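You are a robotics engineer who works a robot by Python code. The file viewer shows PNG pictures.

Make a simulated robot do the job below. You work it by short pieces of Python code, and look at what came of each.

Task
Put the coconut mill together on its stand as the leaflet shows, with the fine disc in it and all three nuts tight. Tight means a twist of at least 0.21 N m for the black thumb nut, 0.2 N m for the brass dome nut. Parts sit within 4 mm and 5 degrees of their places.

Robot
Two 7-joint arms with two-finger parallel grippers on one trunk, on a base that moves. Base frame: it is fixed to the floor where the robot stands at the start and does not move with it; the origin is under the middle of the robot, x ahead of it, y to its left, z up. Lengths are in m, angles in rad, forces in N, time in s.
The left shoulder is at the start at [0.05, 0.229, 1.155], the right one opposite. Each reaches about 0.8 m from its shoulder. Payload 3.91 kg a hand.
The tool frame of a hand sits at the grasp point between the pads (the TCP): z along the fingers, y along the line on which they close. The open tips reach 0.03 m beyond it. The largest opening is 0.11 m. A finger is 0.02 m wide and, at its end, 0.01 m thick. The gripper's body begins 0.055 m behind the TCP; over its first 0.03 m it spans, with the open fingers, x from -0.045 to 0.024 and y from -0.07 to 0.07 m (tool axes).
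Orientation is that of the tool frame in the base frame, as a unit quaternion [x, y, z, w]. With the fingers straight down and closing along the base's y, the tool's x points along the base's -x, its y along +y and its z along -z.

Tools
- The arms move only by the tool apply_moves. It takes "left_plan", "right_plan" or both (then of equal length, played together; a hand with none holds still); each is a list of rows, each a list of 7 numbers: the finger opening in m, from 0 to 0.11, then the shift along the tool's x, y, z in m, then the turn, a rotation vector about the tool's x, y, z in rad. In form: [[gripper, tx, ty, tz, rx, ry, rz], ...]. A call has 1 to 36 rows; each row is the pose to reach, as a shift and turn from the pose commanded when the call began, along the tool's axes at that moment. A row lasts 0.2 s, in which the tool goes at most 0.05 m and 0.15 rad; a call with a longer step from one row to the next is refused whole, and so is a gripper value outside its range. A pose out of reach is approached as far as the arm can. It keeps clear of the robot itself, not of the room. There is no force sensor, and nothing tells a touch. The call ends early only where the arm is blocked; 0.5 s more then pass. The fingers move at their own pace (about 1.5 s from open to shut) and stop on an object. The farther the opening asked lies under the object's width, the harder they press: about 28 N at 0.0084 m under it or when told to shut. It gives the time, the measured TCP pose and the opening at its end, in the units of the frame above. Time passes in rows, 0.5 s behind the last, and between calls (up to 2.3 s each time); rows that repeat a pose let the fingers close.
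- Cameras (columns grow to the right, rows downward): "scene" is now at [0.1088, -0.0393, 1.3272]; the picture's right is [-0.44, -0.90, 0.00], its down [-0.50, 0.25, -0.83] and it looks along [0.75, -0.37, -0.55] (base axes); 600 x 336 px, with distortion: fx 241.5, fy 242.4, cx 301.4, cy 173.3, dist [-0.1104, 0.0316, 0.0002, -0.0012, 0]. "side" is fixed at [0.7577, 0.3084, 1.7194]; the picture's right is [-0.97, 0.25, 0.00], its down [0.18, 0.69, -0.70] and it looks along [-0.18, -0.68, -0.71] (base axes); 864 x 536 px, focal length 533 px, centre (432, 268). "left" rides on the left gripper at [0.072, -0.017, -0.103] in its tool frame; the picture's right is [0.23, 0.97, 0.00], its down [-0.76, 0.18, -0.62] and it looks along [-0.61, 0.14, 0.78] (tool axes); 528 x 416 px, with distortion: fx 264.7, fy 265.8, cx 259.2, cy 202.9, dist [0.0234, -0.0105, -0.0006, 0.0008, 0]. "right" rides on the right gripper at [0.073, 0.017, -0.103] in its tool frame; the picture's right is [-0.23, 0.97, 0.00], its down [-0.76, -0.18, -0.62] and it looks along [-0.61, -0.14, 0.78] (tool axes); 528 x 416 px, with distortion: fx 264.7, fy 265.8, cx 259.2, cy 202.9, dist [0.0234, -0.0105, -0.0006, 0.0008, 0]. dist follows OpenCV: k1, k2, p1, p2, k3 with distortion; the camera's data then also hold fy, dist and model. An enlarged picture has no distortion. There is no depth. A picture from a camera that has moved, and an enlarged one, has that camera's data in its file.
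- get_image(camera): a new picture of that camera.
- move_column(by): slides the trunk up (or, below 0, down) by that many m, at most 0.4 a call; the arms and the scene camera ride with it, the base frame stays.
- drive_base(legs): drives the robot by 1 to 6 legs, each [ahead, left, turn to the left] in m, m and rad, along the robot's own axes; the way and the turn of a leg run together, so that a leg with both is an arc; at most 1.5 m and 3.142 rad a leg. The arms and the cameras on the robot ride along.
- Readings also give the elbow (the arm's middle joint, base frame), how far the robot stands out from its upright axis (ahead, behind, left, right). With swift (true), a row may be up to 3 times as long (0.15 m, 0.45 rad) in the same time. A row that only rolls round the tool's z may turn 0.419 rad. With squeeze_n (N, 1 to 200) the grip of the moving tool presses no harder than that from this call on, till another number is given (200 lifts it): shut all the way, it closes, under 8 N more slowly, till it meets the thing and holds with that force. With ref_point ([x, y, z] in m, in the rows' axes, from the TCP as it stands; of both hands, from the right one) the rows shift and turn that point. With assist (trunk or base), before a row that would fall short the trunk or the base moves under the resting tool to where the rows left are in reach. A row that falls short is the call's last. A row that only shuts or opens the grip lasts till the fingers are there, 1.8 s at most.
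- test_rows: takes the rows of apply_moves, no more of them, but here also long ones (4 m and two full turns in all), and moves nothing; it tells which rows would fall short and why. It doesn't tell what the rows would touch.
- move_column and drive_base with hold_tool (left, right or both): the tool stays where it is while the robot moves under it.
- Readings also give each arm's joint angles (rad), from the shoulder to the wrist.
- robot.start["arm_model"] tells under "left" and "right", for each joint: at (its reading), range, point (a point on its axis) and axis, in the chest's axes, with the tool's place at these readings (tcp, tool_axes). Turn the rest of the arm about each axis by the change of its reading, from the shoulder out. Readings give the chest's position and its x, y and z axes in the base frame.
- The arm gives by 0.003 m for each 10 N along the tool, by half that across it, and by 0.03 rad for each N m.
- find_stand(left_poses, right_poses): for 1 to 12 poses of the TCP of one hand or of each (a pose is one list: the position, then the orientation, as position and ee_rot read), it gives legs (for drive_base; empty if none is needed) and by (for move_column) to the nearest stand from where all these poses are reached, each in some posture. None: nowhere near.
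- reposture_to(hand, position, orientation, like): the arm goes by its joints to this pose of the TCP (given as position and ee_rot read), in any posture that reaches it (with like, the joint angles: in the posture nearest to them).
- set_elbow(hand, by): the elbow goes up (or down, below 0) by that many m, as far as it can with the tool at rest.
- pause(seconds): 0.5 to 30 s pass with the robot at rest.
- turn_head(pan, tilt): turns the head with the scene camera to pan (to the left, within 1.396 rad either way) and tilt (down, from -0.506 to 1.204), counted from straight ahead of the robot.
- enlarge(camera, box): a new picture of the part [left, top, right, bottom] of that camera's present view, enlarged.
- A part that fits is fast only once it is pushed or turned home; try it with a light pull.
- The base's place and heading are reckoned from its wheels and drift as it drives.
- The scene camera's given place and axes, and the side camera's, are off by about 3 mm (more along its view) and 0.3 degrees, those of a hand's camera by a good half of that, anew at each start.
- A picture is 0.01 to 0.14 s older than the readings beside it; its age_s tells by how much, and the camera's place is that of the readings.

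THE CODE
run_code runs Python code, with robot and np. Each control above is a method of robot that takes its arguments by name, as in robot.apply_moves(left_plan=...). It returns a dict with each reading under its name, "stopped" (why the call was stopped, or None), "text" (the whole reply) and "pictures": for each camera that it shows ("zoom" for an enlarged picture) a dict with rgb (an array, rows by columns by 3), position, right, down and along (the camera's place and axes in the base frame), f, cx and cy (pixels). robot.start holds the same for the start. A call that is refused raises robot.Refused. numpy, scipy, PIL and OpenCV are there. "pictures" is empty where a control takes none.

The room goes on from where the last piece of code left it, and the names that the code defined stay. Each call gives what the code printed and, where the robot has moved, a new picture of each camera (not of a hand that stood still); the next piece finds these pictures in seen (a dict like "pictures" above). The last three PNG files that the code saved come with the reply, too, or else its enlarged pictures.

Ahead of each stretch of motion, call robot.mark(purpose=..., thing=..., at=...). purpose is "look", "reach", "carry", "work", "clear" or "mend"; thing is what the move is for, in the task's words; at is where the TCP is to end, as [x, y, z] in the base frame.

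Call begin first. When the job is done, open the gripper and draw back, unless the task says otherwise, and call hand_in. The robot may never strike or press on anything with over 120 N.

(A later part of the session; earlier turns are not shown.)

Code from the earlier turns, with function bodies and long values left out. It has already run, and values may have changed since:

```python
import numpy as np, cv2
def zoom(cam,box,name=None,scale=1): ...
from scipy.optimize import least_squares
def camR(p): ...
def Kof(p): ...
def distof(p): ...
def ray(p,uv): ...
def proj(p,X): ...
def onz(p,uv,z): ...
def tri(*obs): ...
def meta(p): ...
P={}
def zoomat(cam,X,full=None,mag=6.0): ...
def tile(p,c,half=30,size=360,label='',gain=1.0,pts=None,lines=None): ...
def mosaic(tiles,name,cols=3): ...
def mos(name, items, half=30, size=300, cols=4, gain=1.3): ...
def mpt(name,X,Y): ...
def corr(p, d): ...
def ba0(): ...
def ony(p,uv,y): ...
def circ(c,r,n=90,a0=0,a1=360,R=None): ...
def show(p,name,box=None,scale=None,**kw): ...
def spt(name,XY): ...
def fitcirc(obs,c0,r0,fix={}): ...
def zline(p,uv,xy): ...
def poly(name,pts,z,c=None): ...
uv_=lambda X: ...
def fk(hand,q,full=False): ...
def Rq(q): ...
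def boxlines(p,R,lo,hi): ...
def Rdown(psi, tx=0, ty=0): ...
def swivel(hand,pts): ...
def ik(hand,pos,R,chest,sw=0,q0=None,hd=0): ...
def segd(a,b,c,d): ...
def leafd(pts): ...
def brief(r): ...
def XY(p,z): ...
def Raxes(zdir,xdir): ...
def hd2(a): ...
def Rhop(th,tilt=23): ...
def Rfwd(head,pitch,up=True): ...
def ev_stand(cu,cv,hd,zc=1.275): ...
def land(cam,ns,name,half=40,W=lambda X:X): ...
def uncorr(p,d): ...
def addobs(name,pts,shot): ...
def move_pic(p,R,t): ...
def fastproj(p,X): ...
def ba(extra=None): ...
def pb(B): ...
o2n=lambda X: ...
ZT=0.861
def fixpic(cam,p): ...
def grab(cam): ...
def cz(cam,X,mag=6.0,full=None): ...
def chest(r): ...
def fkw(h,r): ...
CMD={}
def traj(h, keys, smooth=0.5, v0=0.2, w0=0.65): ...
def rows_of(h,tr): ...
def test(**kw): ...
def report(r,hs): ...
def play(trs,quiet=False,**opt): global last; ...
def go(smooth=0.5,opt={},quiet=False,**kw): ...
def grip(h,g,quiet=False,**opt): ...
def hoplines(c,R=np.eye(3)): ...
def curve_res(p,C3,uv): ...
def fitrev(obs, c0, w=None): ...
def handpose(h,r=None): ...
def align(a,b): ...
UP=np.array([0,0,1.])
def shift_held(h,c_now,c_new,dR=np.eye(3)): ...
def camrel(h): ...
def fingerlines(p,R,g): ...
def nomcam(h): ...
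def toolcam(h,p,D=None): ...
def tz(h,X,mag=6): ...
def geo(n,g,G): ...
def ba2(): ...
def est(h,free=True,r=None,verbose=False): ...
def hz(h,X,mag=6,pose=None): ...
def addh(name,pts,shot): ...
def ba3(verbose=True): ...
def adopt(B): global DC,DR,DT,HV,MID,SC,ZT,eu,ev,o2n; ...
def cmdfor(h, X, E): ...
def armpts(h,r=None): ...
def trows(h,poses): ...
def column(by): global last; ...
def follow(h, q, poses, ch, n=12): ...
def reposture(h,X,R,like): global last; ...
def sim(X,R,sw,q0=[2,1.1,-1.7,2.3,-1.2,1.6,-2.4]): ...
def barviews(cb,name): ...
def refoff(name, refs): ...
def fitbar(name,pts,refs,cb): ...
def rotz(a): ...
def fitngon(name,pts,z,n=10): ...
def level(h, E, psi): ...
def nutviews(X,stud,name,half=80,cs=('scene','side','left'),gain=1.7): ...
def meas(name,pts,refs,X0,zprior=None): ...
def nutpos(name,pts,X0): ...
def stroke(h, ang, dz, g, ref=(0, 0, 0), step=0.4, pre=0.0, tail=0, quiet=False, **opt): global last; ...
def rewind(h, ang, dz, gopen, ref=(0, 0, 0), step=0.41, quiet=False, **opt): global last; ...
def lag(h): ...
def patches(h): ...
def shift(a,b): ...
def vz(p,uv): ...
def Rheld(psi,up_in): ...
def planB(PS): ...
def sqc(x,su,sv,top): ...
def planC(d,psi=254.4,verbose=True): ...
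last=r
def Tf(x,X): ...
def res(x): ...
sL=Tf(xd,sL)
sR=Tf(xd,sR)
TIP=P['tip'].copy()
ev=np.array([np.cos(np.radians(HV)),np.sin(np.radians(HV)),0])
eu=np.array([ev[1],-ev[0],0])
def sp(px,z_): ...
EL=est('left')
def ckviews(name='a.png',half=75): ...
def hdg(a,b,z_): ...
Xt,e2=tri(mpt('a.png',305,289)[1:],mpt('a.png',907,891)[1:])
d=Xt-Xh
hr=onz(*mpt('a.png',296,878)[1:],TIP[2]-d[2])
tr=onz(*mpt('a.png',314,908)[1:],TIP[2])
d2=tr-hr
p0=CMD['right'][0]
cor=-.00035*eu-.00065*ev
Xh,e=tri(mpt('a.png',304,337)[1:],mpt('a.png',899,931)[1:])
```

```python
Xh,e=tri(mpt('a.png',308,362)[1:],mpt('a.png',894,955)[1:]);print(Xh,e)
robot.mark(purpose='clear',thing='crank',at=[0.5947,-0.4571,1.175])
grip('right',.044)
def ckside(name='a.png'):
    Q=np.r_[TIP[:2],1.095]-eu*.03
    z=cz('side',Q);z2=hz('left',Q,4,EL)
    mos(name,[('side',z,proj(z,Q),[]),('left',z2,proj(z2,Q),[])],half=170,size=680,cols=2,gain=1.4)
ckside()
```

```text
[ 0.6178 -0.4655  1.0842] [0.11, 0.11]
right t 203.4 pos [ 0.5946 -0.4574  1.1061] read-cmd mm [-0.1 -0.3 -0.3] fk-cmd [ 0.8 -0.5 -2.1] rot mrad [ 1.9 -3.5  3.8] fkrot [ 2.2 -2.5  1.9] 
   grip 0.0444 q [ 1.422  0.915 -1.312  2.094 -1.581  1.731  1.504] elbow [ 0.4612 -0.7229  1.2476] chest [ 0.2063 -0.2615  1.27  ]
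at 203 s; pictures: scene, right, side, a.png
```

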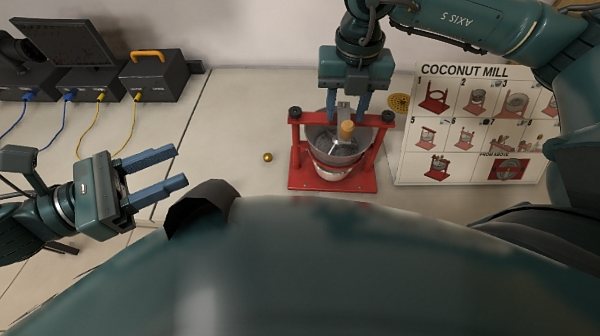

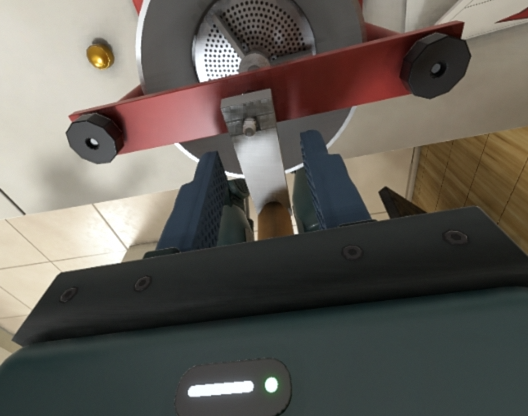

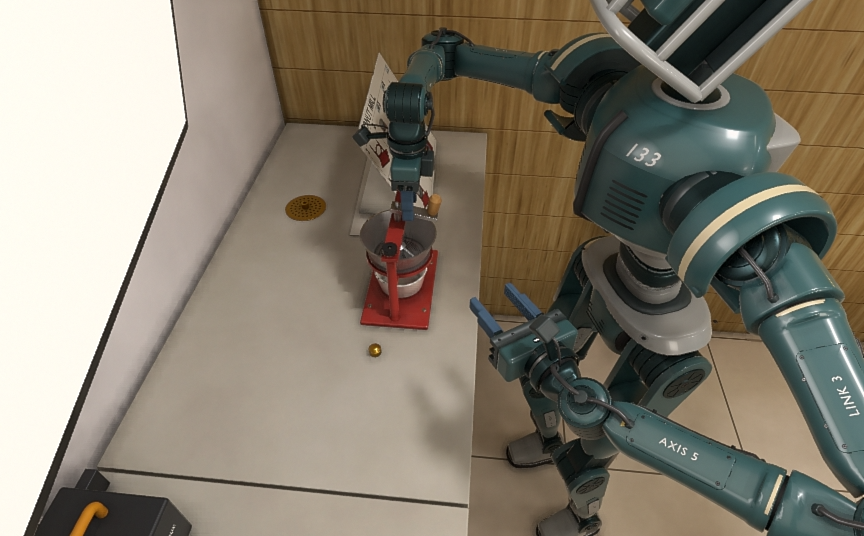

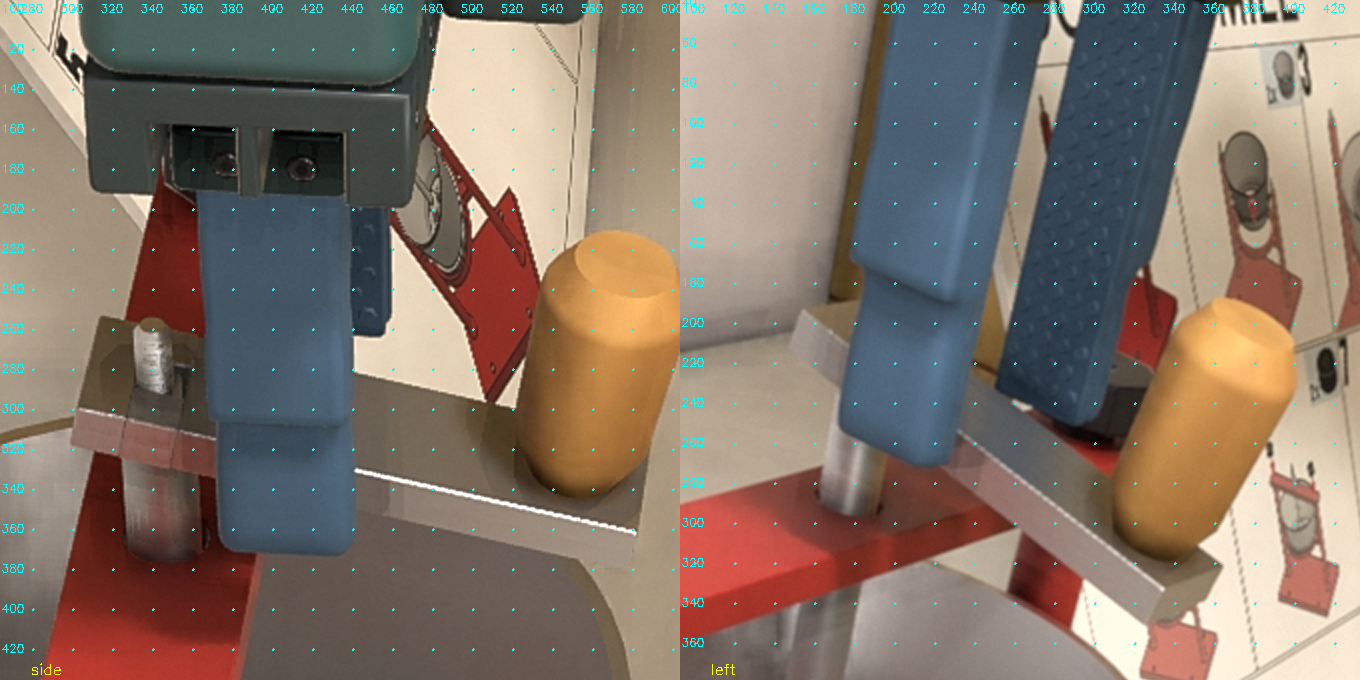

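```python
CH=np.array(last['chest position']);q=np.array(last['right_joint angles'])
DOME=np.r_[P['dome'][:2],ZT+.0315]
OBS=[(XY(sL,1.06)+ev*.005,XY(sR,1.06)),(XY(TIP,1.09),XY(TIP,1.05)),(XY(TIP-eu*.072,1.105),XY(TIP-eu*.065,1.06)),(XY(sL,1.06),XY(sL,.87))]
def clr(pp): return [round(min(segd(pp[i],pp[j],a,b) for i,j in((1,3),(3,5),(5,6))),3) for a,b in OBS]
def rep(qq,ch=None):
    ch=CH if ch is None else ch
    p_,R_,pp=fk('right',qq,True);pp=pp+ch
    print(np.round(p_+ch,3),np.round(qq,2),'elb',np.round(pp[3],3),'sw',round(swivel('right',pp-ch)),'clr',clr(pp),'leaf',round(leafd(pp),3))
hov=[(CMD['right'][0]+[0,0,.07],CMD['right'][1]),(XY(DOME,1.17),Rdown(52))]
qs=follow('right',q,hov,CH);[rep(x) for x in qs]
for x in follow('right',qs[-1],[(XY(DOME,1.0),Rdown(52)),(DOME,Rdown(52))],CH): rep(x)
sw0=swivel('right',fk('right',qs[-1],True)[2])
for dsw in (20,40,60,-20,-40,-60):
    qq,err,pp,sw=ik('right',XY(DOME,1.17),Rdown(52),CH,sw0+dsw,qs[-1]);print('dsw',dsw,'err',round(err,2));rep(qq)
    for x in follow('right',qq,[(DOME,Rdown(52))],CH): rep(x)
```

```text
[ 0.595 -0.457  1.176] [ 1.56  0.87 -1.23  2.04 -1.42  1.87  1.53] elb [ 0.47  -0.716  1.275] sw -11 clr [np.float64(0.253), np.float64(0.223), np.float64(0.212), np.float64(0.27)] leaf 0.222
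[ 0.705 -0.308  1.17 ] [ 1.6   0.29 -1.33  1.4  -1.58  1.83  0.21] elb [ 0.559 -0.56   1.284] sw -10 clr [np.float64(0.226), np.float64(0.216), np.float64(0.21), np.float64(0.26)] leaf 0.208
[ 0.705 -0.308  1.   ] [ 1.33  0.31 -1.48  1.41 -1.79  1.55  0.19] elb [ 0.55  -0.565  1.201] sw -9 clr [np.float64(0.111), np.float64(0.107), np.float64(0.112), np.float64(0.115)] leaf 0.158
[ 0.705 -0.308  0.892] [ 1.17  0.25 -1.57  1.24 -1.91  1.36  0.12] elb [ 0.538 -0.548  1.152] sw -8 clr [np.float64(0.041), np.float64(0.039), np.float64(0.056), np.float64(0.042)] leaf 0.152
dsw 20 err 0.0
[ 0.705 -0.308  1.17 ] [ 1.83  0.3  -1.66  1.4  -1.32  1.6   0.18] elb [ 0.548 -0.564  1.346] sw 10 clr [np.float64(0.259), np.float64(0.262), np.float64(0.254), np.float64(0.26)] leaf 0.262
[ 0.705 -0.308  0.892] [ 1.38  0.22 -1.91  1.24 -1.64  1.16  0.17] elb [ 0.556 -0.539  1.204] sw 12 clr [np.float64(0.054), np.float64(0.067), np.float64(0.082), np.float64(0.056)] leaf 0.17
dsw 40 err 0.0
[ 0.705 -0.308  1.17 ] [ 2.05  0.25 -2.    1.4  -1.05  1.39  0.1 ] elb [ 0.53  -0.549  1.404] sw 30 clr [np.float64(0.259), np.float64(0.28), np.float64(0.285), np.float64(0.26)] leaf 0.321
[ 0.705 -0.308  0.892] [ 1.56  0.12 -2.23  1.24 -1.34  0.94  0.14] elb [ 0.566 -0.511  1.254] sw 32 clr [np.float64(0.066), np.float64(0.097), np.float64(0.108), np.float64(0.068)] leaf 0.208
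dsw 60 err 0.0
[ 0.705 -0.308  1.17 ] [ 2.24  0.13 -2.3   1.4  -0.75  1.21 -0.05] elb [ 0.507 -0.515  1.452] sw 50 clr [np.float64(0.259), np.float64(0.28), np.float64(0.285), np.float64(0.26)] leaf 0.368
[ 0.705 -0.308  0.892] [ 1.7  -0.03 -2.54  1.24 -0.97  0.75  0.03] elb [ 0.565 -0.469  1.294] sw 53 clr [np.float64(0.074), np.float64(0.124), np.float64(0.129), np.float64(0.077)] leaf 0.253
dsw -20 err 0.0
[ 0.705 -0.308  1.17 ] [ 1.43  0.22 -1.07  1.4  -1.8   2.01  0.18] elb [ 0.561 -0.542  1.237] sw -26 clr [np.float64(0.179), np.float64(0.174), np.float64(0.166), np.float64(0.239)] leaf 0.183
[ 0.705 -0.308  0.892] [ 1.02  0.23 -1.31  1.24 -2.11  1.5   0.05] elb [ 0.52  -0.543  1.113] sw -24 clr [np.float64(0.031), np.float64(0.031), np.float64(0.039), np.float64(0.031)] leaf 0.15
dsw -40 err 0.01
[ 0.705 -0.308  1.17 ] [ 1.43  0.22 -1.07  1.4  -1.8   2.01  0.18] elb [ 0.561 -0.542  1.237] sw -26 clr [np.float64(0.179), np.float64(0.174), np.float64(0.166), np.float64(0.239)] leaf 0.183
[ 0.705 -0.308  0.892] [ 1.02  0.23 -1.31  1.24 -2.11  1.5   0.05] elb [ 0.52  -0.543  1.113] sw -24 clr [np.float64(0.031), np.float64(0.031), np.float64(0.039), np.float64(0.031)] leaf 0.15
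dsw -60 err 0.02
[ 0.705 -0.308  1.17 ] [ 1.43  0.22 -1.07  1.4  -1.8   2.01  0.18] elb [ 0.561 -0.542  1.237] sw -26 clr [np.float64(0.179), np.float64(0.174), np.float64(0.166), np.float64(0.239)] leaf 0.183
[ 0.705 -0.308  0.892] [ 1.02  0.23 -1.31  1.24 -2.11  1.5   0.05] elb [ 0.52  -0.543  1.113] sw -24 clr [np.float64(0.031), np.float64(0.031), np.float64(0.039), np.float64(0.031)] leaf 0.15
at 203 s; pictures: none, as the robot has not moved
```

```python
ER=est('right');D0=P['dome'].copy();it=[]
for c_ in('scene','side'):
    z=cz(c_,D0);it.append((c_,z,proj(z,D0),proj(z,circ(D0,.0123,12) if 'n' in circ.__code__.co_varnames else [D0])))
z=hz('right',D0,6,ER);it.append(('right',z,proj(z,D0),proj(z,[D0])))
mos('b.png',it,half=70,size=460,cols=3,gain=1.5)
pp=armpts('right');z=cz('side',(pp[5]+pp[4])/2,3.)
a=np.linspace(0,2*np.pi,24);cr=camR(z)
ring=[pp[5]+.04*(np.cos(t)*cr[0]+np.sin(t)*cr[1]) for t in a]
show(z,'a.png',pts=proj(z,list(pp[3:])+ring),gain=1.7)
z=cz('scene',(pp[5]+pp[4])/2,2.5);cr=camR(z);ring=[pp[5]+.04*(np.cos(t)*cr[0]+np.sin(t)*cr[1]) for t in a]
```

```text
at 203 s; pictures: b.png, a.png
```

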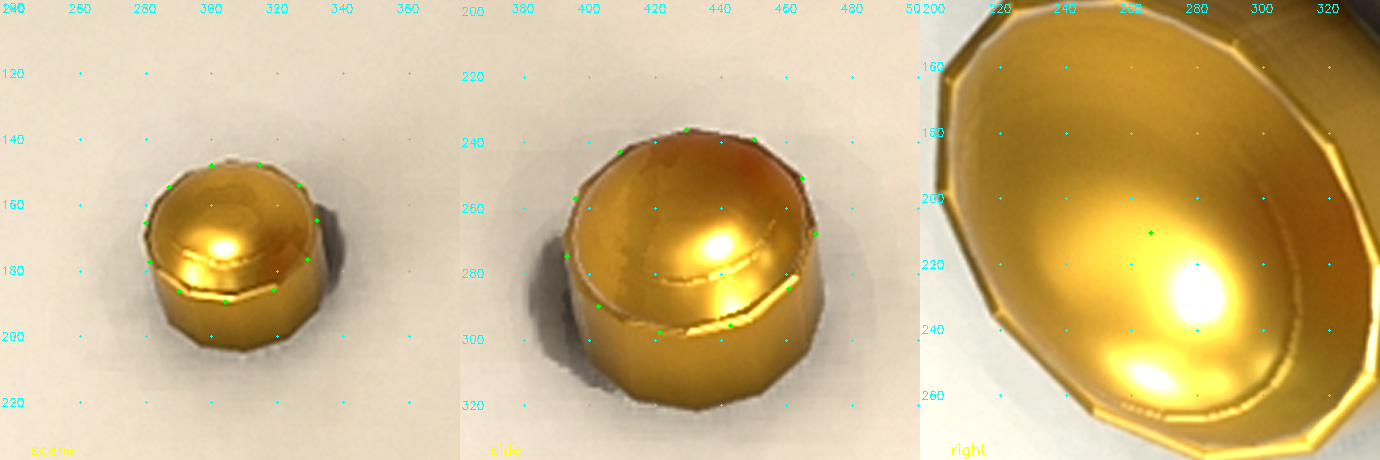

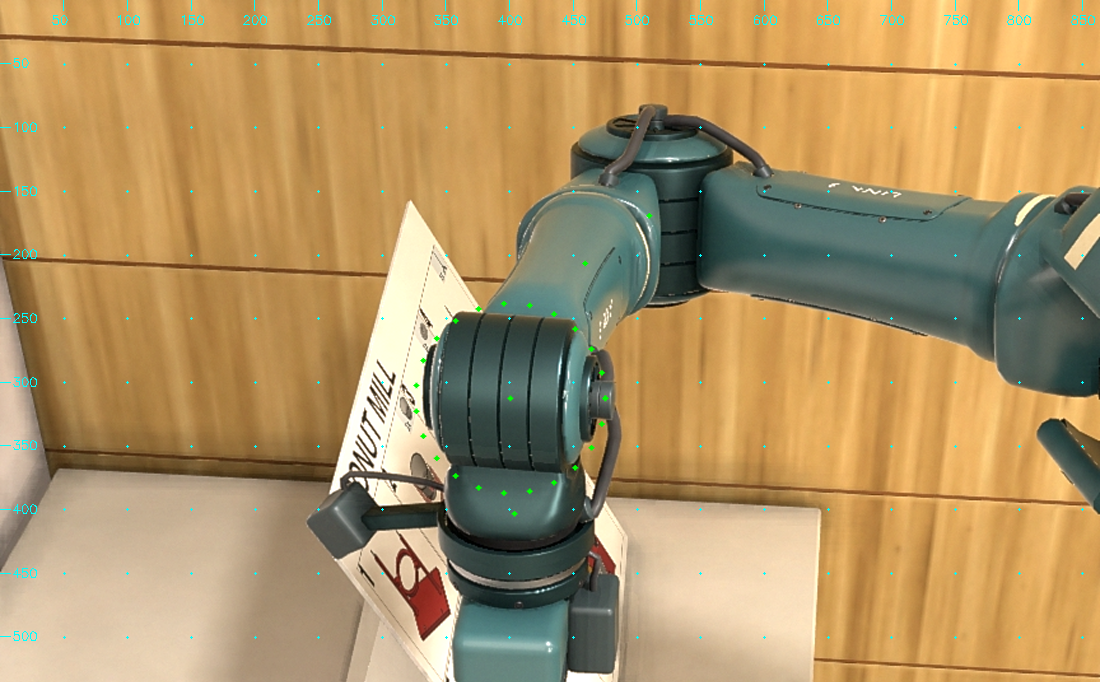

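```python
V=np.array([onz(*mpt('b.png',*q_)[1:],.8738) for q_ in [(947,78),(940,190),(998,314),(1094,411),(1208,457),(1311,446),(1374,379),(1332,146),(1234,45),(1012,10)]])
def rs(x):
    d=V[:,:2]-x[:2];a=np.arctan2(d[:,1],d[:,0]);k=np.round((a-x[3])/(np.pi/6));a2=x[3]+k*np.pi/6
    return (d-x[2]*np.c_[np.cos(a2),np.sin(a2)]).ravel()
best=min((least_squares(rs,[*V[:,:2].mean(0),.012,a0],x_scale=[1e-3,1e-3,1e-3,.1]) for a0 in (0,.13,.26,.39)),key=lambda s:s.cost)
print(best.x[:3],'vertex at',np.degrees(best.x[3])%30,np.abs(best.fun).max(),D0)
PSD=60+((np.degrees(best.x[3])+15+15)%30-15);print(PSD)
RD=Rdown(PSD)
q1=follow('right',q,[(CMD['right'][0]+[0,0,.065],CMD['right'][1])],CH)[0]
qh,err,pp,sw=ik('right',XY(DOME,1.13),RD,CH,45,qs[-1]);rep(qh)
for f in np.linspace(0,1,9): 
    qq=q1+(qh-q1)*f;p_,R_=fk('right',qq);print(np.round(p_+CH+R_[:,2]*.03,3),np.round(R_[:,2],2))
for x in follow('right',qh,[(XY(DOME,1.0),RD),(DOME,RD)],CH): rep(x)
```

```text
[ 0.7042 -0.3083  0.012 ] vertex at 18.74445295190126 0.00020672751775111832 [ 0.7045 -0.3076  0.8738]
63.74445295190126
[ 0.705 -0.308  1.13 ] [ 2.14  0.15 -2.26  1.43 -0.87  1.17 -0.19] elb [ 0.523 -0.523  1.426] sw 45 clr [np.float64(0.221), np.float64(0.251), np.float64(0.259), np.float64(0.223)] leaf 0.338
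[ 0.595 -0.457  1.141] [ 0.  0. -1.]
[ 0.598 -0.422  1.133] [-0.07  0.04 -1.  ]
[ 0.601 -0.391  1.125] [-0.12  0.05 -0.99]
[ 0.606 -0.364  1.117] [-0.16  0.06 -0.99]
[ 0.614 -0.343  1.109] [-0.18  0.05 -0.98]
[ 0.628 -0.326  1.101] [-0.18  0.05 -0.98]
[ 0.647 -0.315  1.096] [-0.15  0.03 -0.99]
[ 0.672 -0.309  1.094] [-0.09  0.02 -1.  ]
[ 0.705 -0.308  1.1  ] [-0.  0. -1.]
[ 0.705 -0.308  1.   ] [ 1.91  0.09 -2.38  1.41 -0.99  0.93 -0.13] elb [ 0.553 -0.504  1.361] sw 47 clr [np.float64(0.111), np.float64(0.185), np.float64(0.187), np.float64(0.115)] leaf 0.279
[ 0.705 -0.308  0.892] [ 1.67  0.01 -2.46  1.24 -1.07  0.8  -0.13] elb [ 0.566 -0.481  1.285] sw 48 clr [np.float64(0.072), np.float64(0.118), np.float64(0.124), np.float64(0.075)] leaf 0.242
at 203 s; pictures: none, as the robot has not moved
```

```python
go(right=[dict(p=CMD['right'][0]+[0,0,.065],v=.16)],quiet=True)
DOME=np.array([.7043,-.3080,ZT+.0315])
robot.mark(purpose='reach',thing='brass dome nut',at=[round(float(x),4) for x in DOME])
qh,err,pp,sw=ik('right',XY(DOME,1.15),RD,CH,45,qh)
reposture('right',XY(DOME,1.15),RD,qh)
q=np.array(last['right_joint angles']);CH=np.array(last['chest position']);rep(q)
for x in follow('right',q,[(XY(DOME,1.0),RD),(DOME,RD)],CH): rep(x)
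EL=est('left');ckside()
```

```text
None
right t 207.3 pos [ 0.705  -0.3082  1.1503] read-cmd mm [ 0.7 -0.2  0.3] fk-cmd [0.6 0.7 0.9] rot mrad [ 4.5  0.4 -0.9] fkrot [ 4.1  2.2 -2.6] 
   grip 0.0444 q [ 2.142  0.187 -2.201  1.421 -0.895  1.232 -0.176] elbow [ 0.5216 -0.5303  1.4263] chest [ 0.2058 -0.2605  1.272 ]
[ 0.705 -0.309  1.151] [ 2.14  0.19 -2.2   1.42 -0.9   1.23 -0.18] elb [ 0.521 -0.531  1.428] sw 42 clr [np.float64(0.24), np.float64(0.264), np.float64(0.271), np.float64(0.242)] leaf 0.341
[ 0.704 -0.308  1.   ] [ 1.89  0.11 -2.34  1.41 -1.05  0.96 -0.11] elb [ 0.555 -0.51   1.355] sw 44 clr [np.float64(0.111), np.float64(0.183), np.float64(0.185), np.float64(0.115)] leaf 0.273
[ 0.704 -0.308  0.892] [ 1.65  0.03 -2.42  1.24 -1.13  0.82 -0.12] elb [ 0.566 -0.487  1.28 ] sw 45 clr [np.float64(0.071), np.float64(0.114), np.float64(0.121), np.float64(0.074)] leaf 0.236
at 207 s; pictures: scene, right, side, a.png
```

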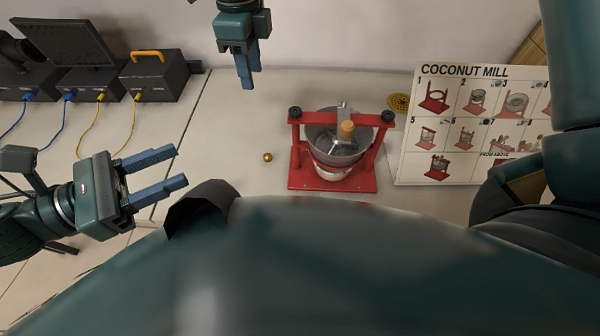

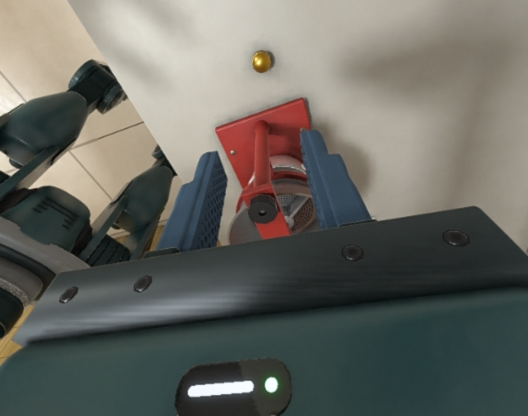

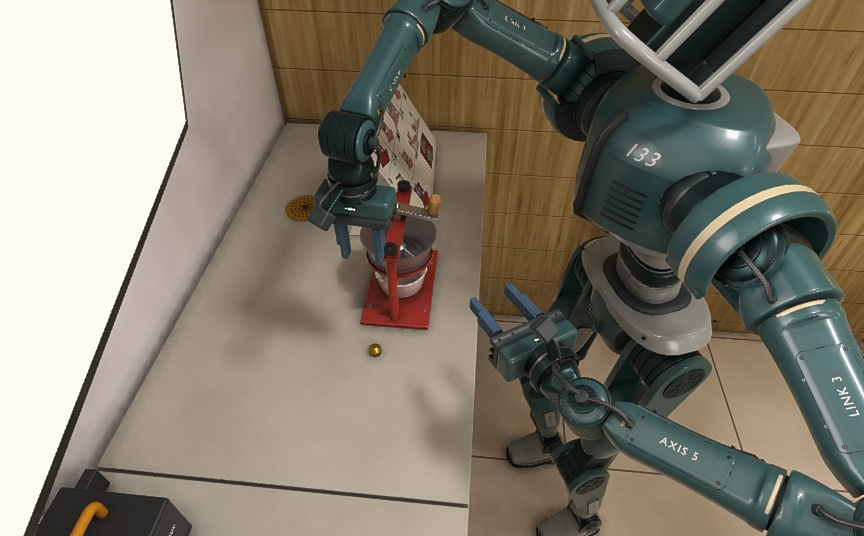

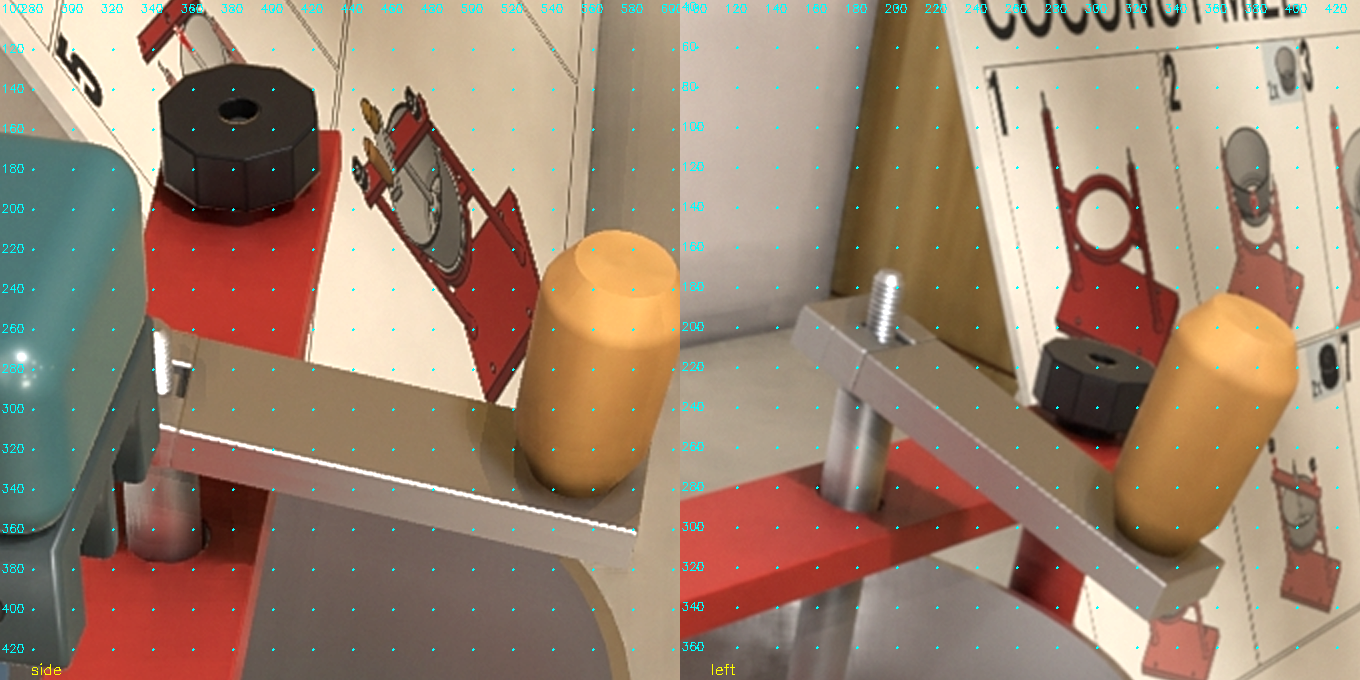

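```python
go(right=[dict(p=XY(DOME,.96),v=.17),dict(p=XY(DOME,.922),v=.1)])
ER=est('right',verbose=True)
q=np.array(last['right_joint angles']);CH=np.array(last['chest position']);rep(q)
for x in follow('right',q,[(DOME,RD)],CH): rep(x)
z=hz('right',XY(DOME,.8738),4,ER);show(z,'a.png',pts=proj(z,[XY(DOME,.8738)]),gain=1.2)
z=hz('left',XY(sL,1.06)+ev*.03,2.2,EL);show(z,'b.png',gain=1.4)
```

```text
right t 209.7 pos [ 0.7035 -0.307   0.9213] read-cmd mm [-0.8  1.  -0.7] fk-cmd [ 0.6  1.2 -1.5] rot mrad [ 4.5  0.4 -2.6] fkrot [ 4.3  3.  -2. ] 
   grip 0.0444 q [ 1.62   0.157 -2.197  1.309 -1.328  0.99  -0.044] elbow [ 0.5645 -0.5196  1.2719] chest [ 0.2064 -0.2609  1.2673]
[[-0.8  1.  -0.7  4.5  0.4 -2.6]
 [ 0.6  1.2 -1.5  4.3  3.  -2. ]
 [-1.  -0.3  0.2  3.4  2.1 -2.7]]
[ 0.705 -0.309  0.921] [ 1.62  0.16 -2.2   1.31 -1.33  0.99 -0.04] elb [ 0.565 -0.522  1.271] sw 31 clr [np.float64(0.081), np.float64(0.113), np.float64(0.122), np.float64(0.086)] leaf 0.211
[ 0.704 -0.308  0.892] [ 1.56  0.13 -2.22  1.25 -1.35  0.96 -0.05] elb [ 0.566 -0.514  1.252] sw 31 clr [np.float64(0.065), np.float64(0.095), np.float64(0.106), np.float64(0.067)] leaf 0.205
at 210 s; pictures: scene, right, side, a.png, b.png
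```

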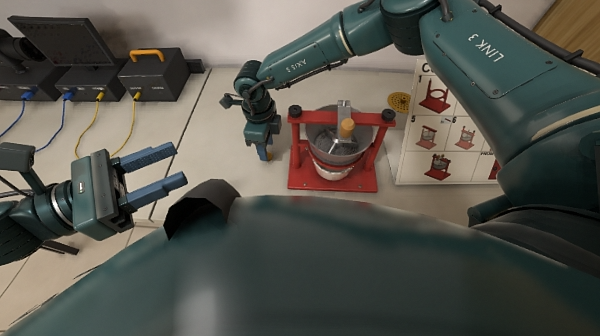

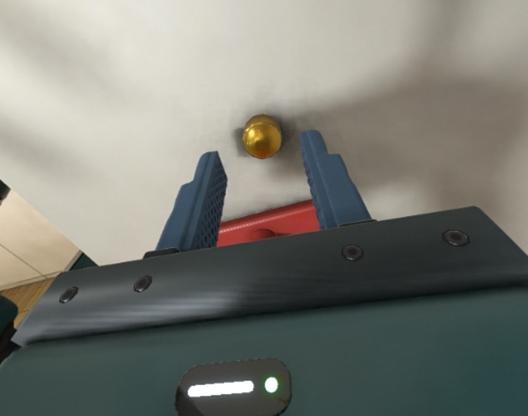

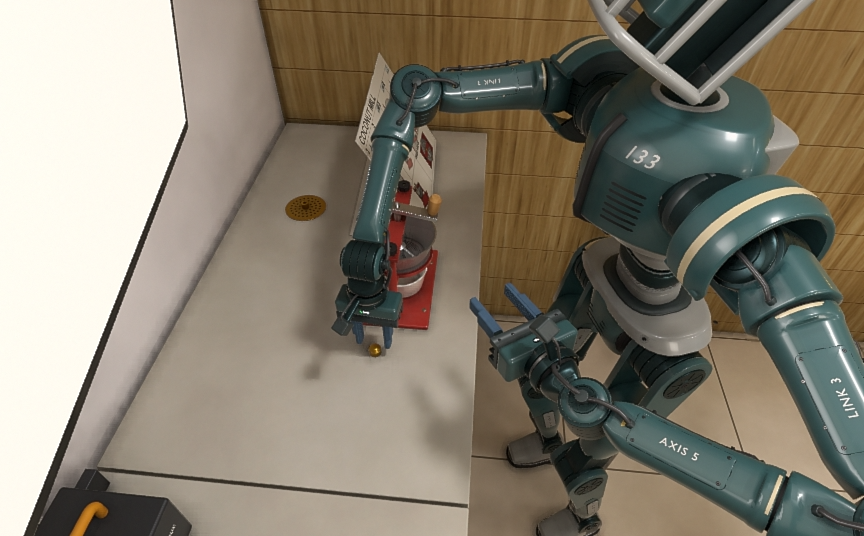

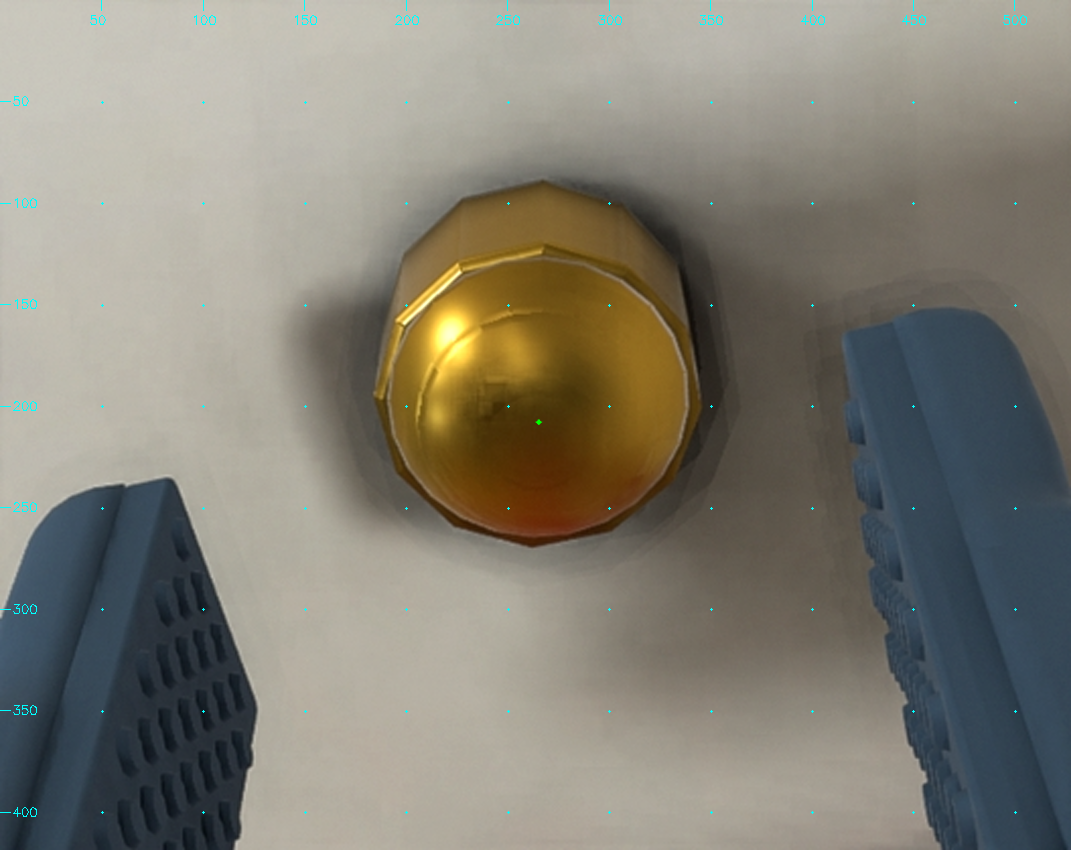

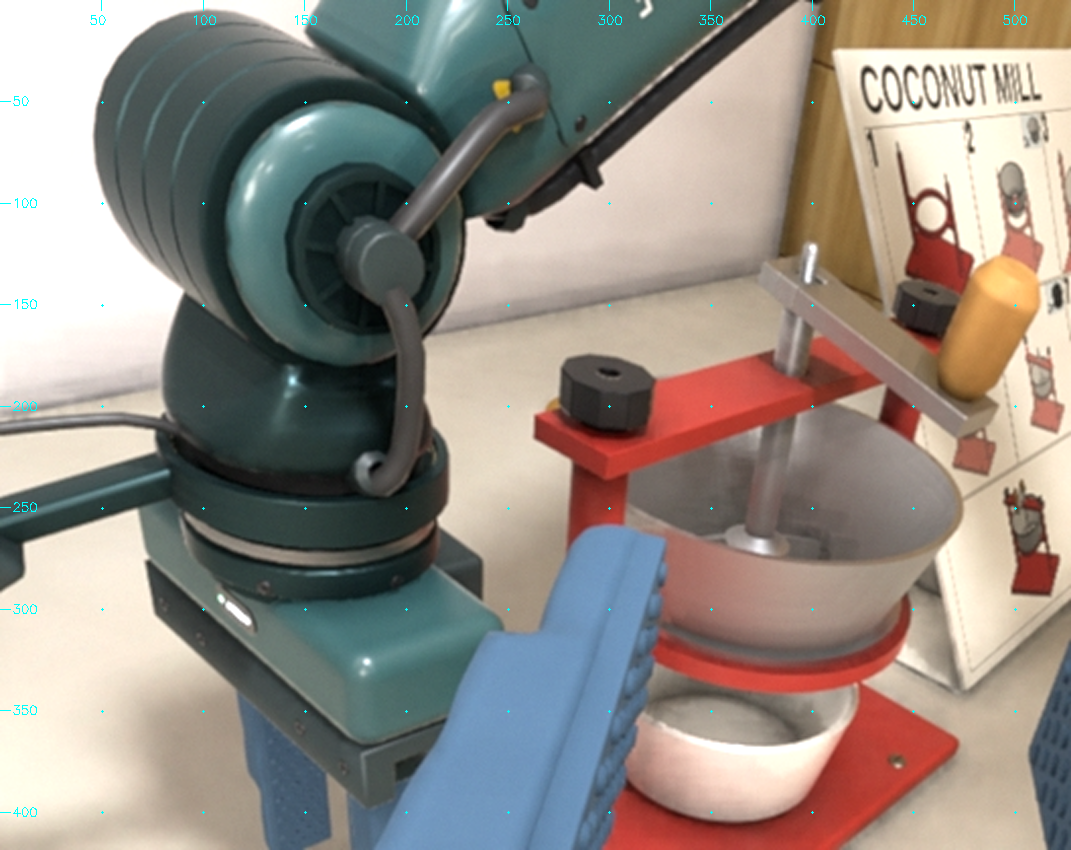

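```python
def fit12(V):
    def rs(x):
        d=V[:,:2]-x[:2];a=np.arctan2(d[:,1],d[:,0]);k=np.round((a-x[3])/(np.pi/6));a2=x[3]+k*np.pi/6
        return (d-x[2]*np.c_[np.cos(a2),np.sin(a2)]).ravel()
    c0=(V[:,:2].max(0)+V[:,:2].min(0))/2
    b=min((least_squares(rs,[*c0,.012,a0],x_scale=[1e-3,1e-3,1e-3,.1]) for a0 in (0,.13,.26,.39)),key=lambda s:s.cost)
    print(np.round(b.x[:3],5),'vertex',round(np.degrees(b.x[3])%30,1),'res',round(np.abs(b.fun).max()*1000,2));return b.x
top=[(545,243),(458,263),(396,321),(373,398),(396,473),(455,526),(533,548),(613,531),(674,477),(701,403),(686,327),(630,267)]
bot=[(403,259),(461,199),(544,179),(624,202),(679,263)]
xt=fit12(np.array([onz(*spt('a.png',q_),ZT+.013) for q_ in top]))
for dz in (0,.001,-.001): 
    B=np.array([onz(*spt('a.png',q_),ZT+dz) for q_ in bot]);print(dz,np.round(np.linalg.norm(B[:,:2]-xt[:2],axis=1),4))
print(ER[0],ER[1].T@(np.r_[xt[:2],ZT+.013]-ER[0]))
```

```text
[ 0.7053 -0.3068  0.0124] vertex 19.2 res 0.22
0 [0.0122 0.0123 0.0123 0.0124 0.0125]
0.001 [0.0123 0.0126 0.0127 0.0127 0.0126]
-0.001 [0.012  0.012  0.0119 0.0121 0.0124]
[ 0.704  -0.3076  0.9216] [0.0012 0.0009 0.048 ]
at 210 s; pictures: none, as the robot has not moved
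```

```python
tg=cmdfor('right',np.r_[xt[:2],ZT+.0325],ER);print(tg)
go(right=[dict(p=tg,v=.07)],quiet=True)
grip('right',0.)
ER=est('right',verbose=True)
q=np.array(last['right_joint angles']);CH=np.array(last['chest position']);rep(q)
z=tz('right',[0,0,.02],4);show(z,'a.png',gain=1.2)
z=hz('left',XY(sL,1.06)+ev*.03,2.2,EL);show(z,'b.png',gain=1.4)
z=cz('side',XY(DOME,.875));show(z,'c.png',box=[332,180,532,340],gain=1.4)
```

```text
[ 0.7056 -0.3072  0.8935]
right t 211.8 pos [ 0.7064 -0.3073  0.8938] read-cmd mm [ 0.8 -0.1  0.3] fk-cmd [ 1.9  0.3 -0.9] rot mrad [ 5.5 -1.3 -2.6] fkrot [ 4.4  1.3 -3.6] 
   grip 0.0226 q [ 1.555  0.133 -2.21   1.241 -1.347  0.96  -0.063] elbow [ 0.5671 -0.5145  1.251 ] chest [ 0.2063 -0.2609  1.2673]
[[ 0.8 -0.1  0.3  5.5 -1.3 -2.6]
 [ 1.9  0.3 -0.9  4.4  1.3 -3.6]
 [ 0.4 -1.9  2.4  3.7  0.9 -2.5]]
[ 0.707 -0.309  0.893] [ 1.56  0.13 -2.21  1.24 -1.35  0.96 -0.06] elb [ 0.565 -0.515  1.25 ] sw 31 clr [np.float64(0.065), np.float64(0.095), np.float64(0.106), np.float64(0.068)] leaf 0.203
at 212 s; pictures: scene, right, side, a.png, b.png, c.png
```

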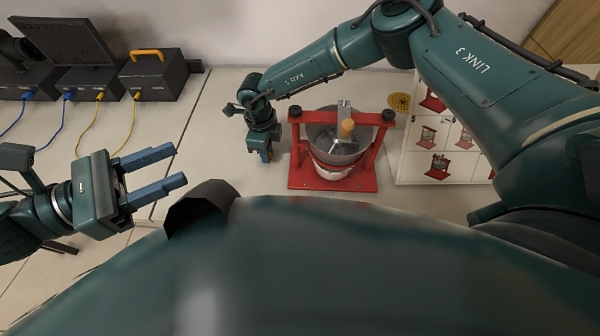

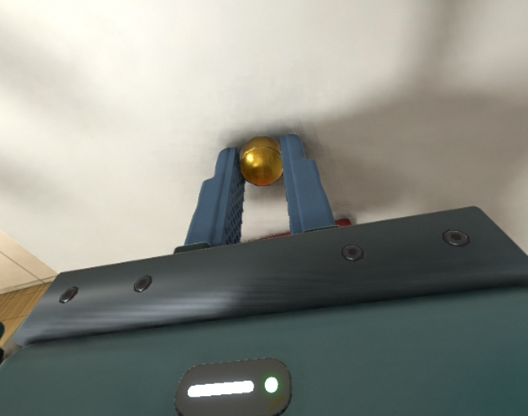

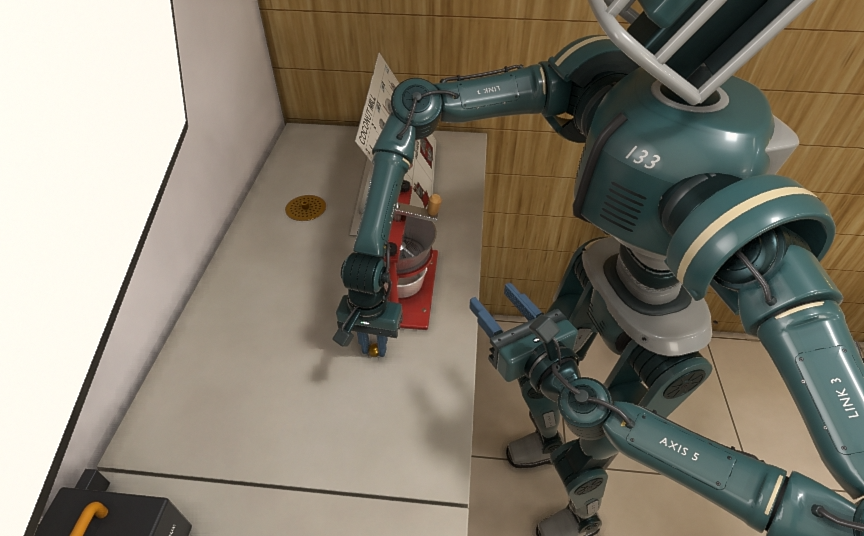

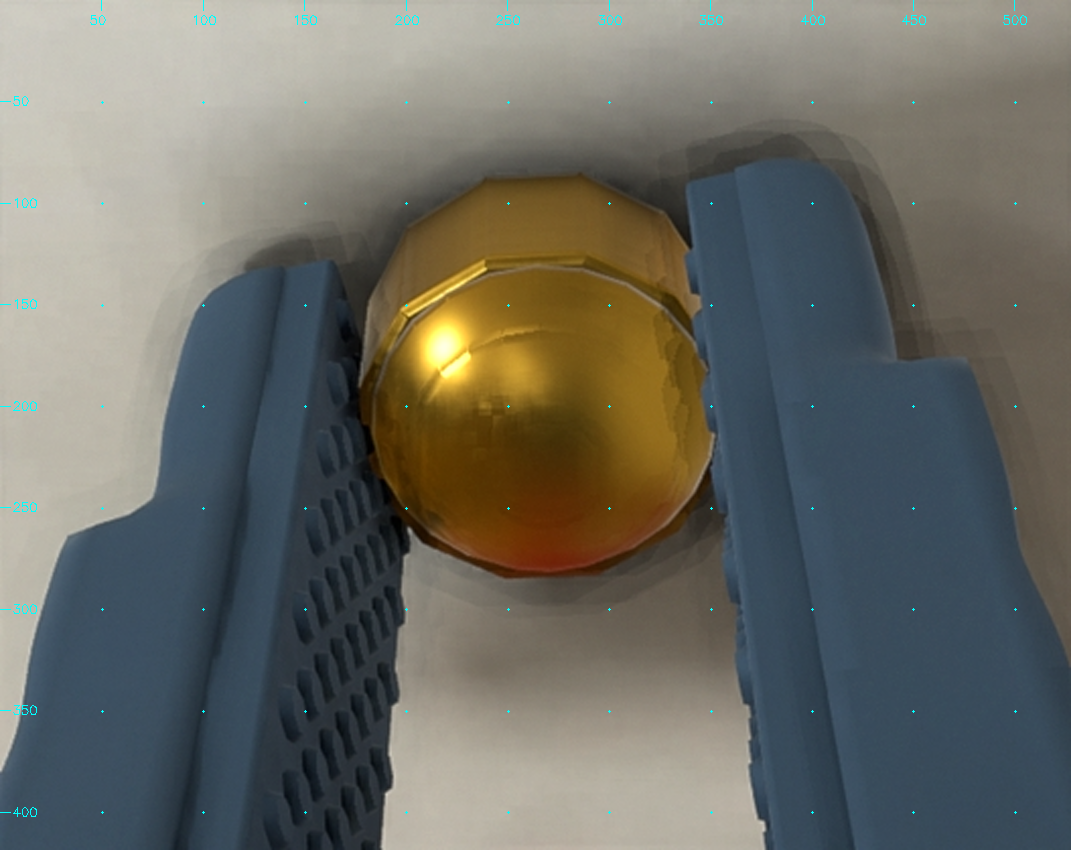

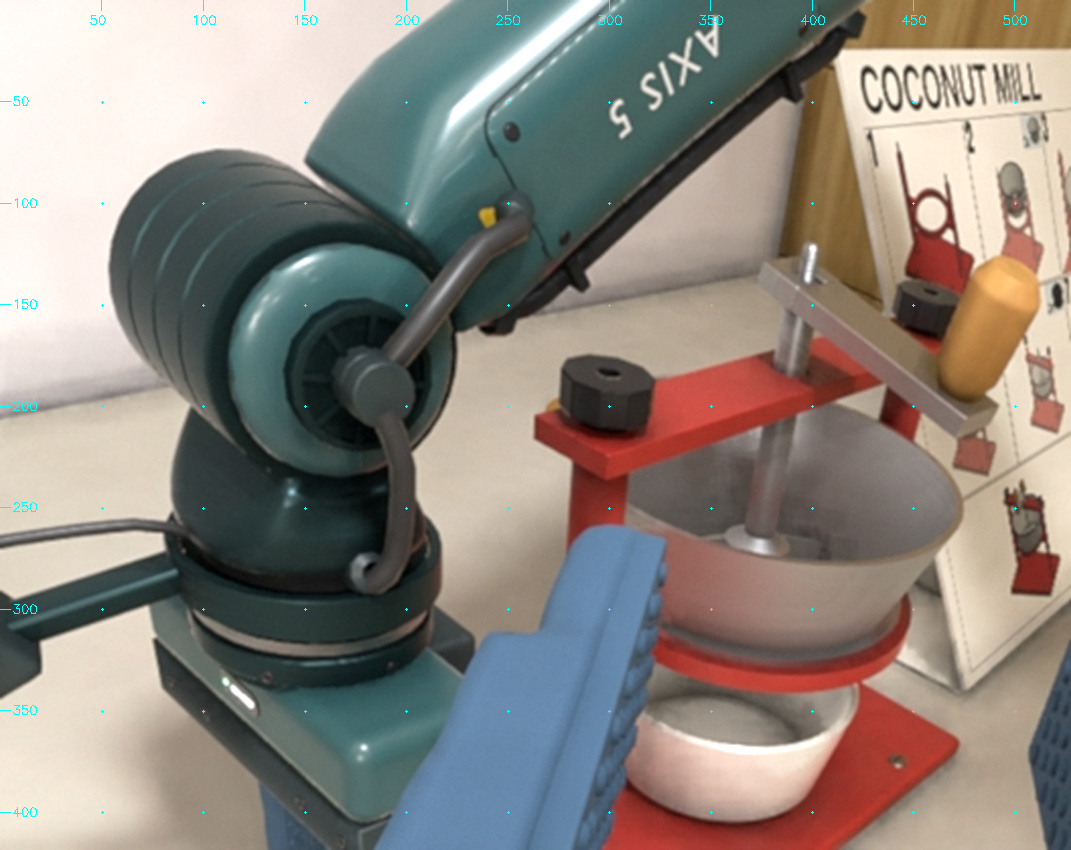

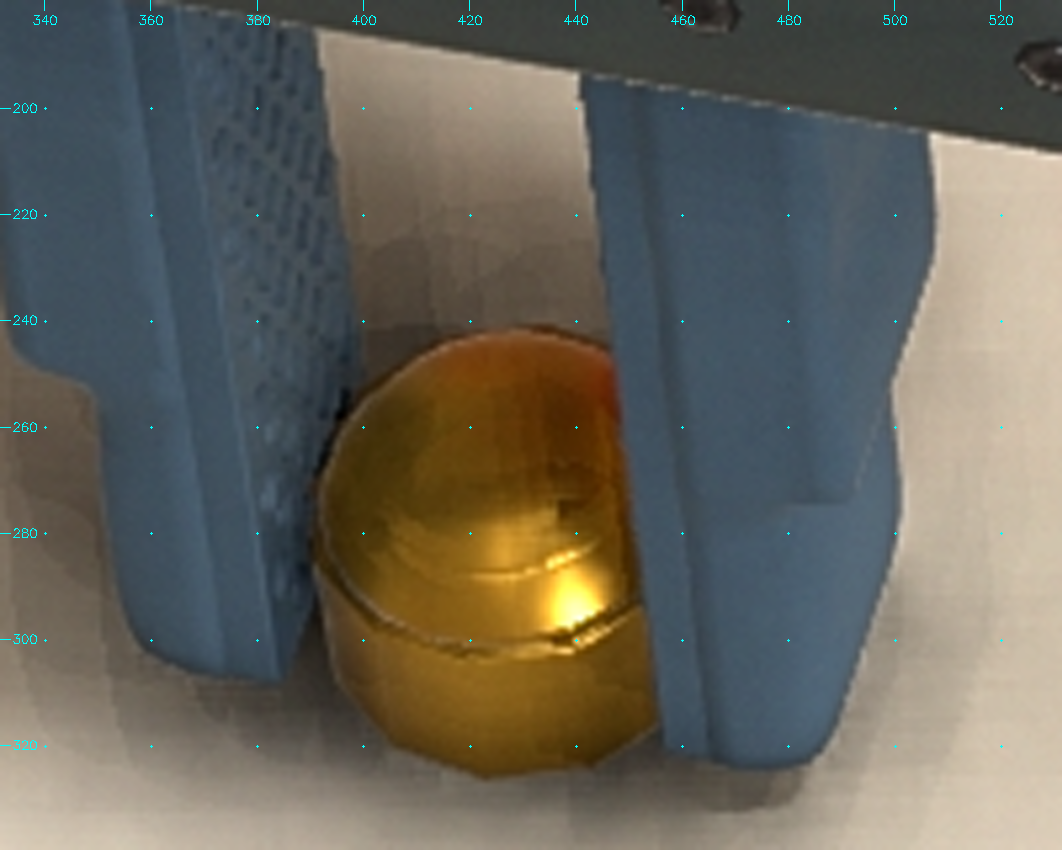

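```python
top=[(585,255),(485,260),(403,313),(360,399),(420,540),(505,577),(603,575),(686,536),(668,297)]
xn=fit12(np.array([onz(*spt('a.png',q_),.0202) for q_ in top]))
B=np.array([onz(*spt('a.png',q_),.0332) for q_ in [(582,173),(485,179),(406,228),(368,303),(659,212)]]);print(np.round(np.linalg.norm(B[:,:2]-xn[:2],axis=1),4))
DN_IN=np.r_[xn[:2],.0332];DN_UP=ER[1].T@UP;print(DN_IN,DN_UP)
Q=np.r_[TIP[:2],1.09]-eu*.05
z=cz('side',Q);z2=hz('left',Q,5,EL);z3=cz('scene',Q)
mos('b.png',[('side',z,proj(z,Q),[]),('left',z2,proj(z2,Q),[]),('scene',z3,proj(z3,Q),[])],half=150,size=600,cols=2,gain=1.4)
```

```text
[-0.0004  0.0002  0.0125] vertex 24.6 res 0.52
[0.0122 0.0122 0.0124 0.0126 0.012 ]
[-0.0004  0.0002  0.0332] [ 0.0029 -0.0017 -1.    ]
at 212 s; pictures: b.png
```

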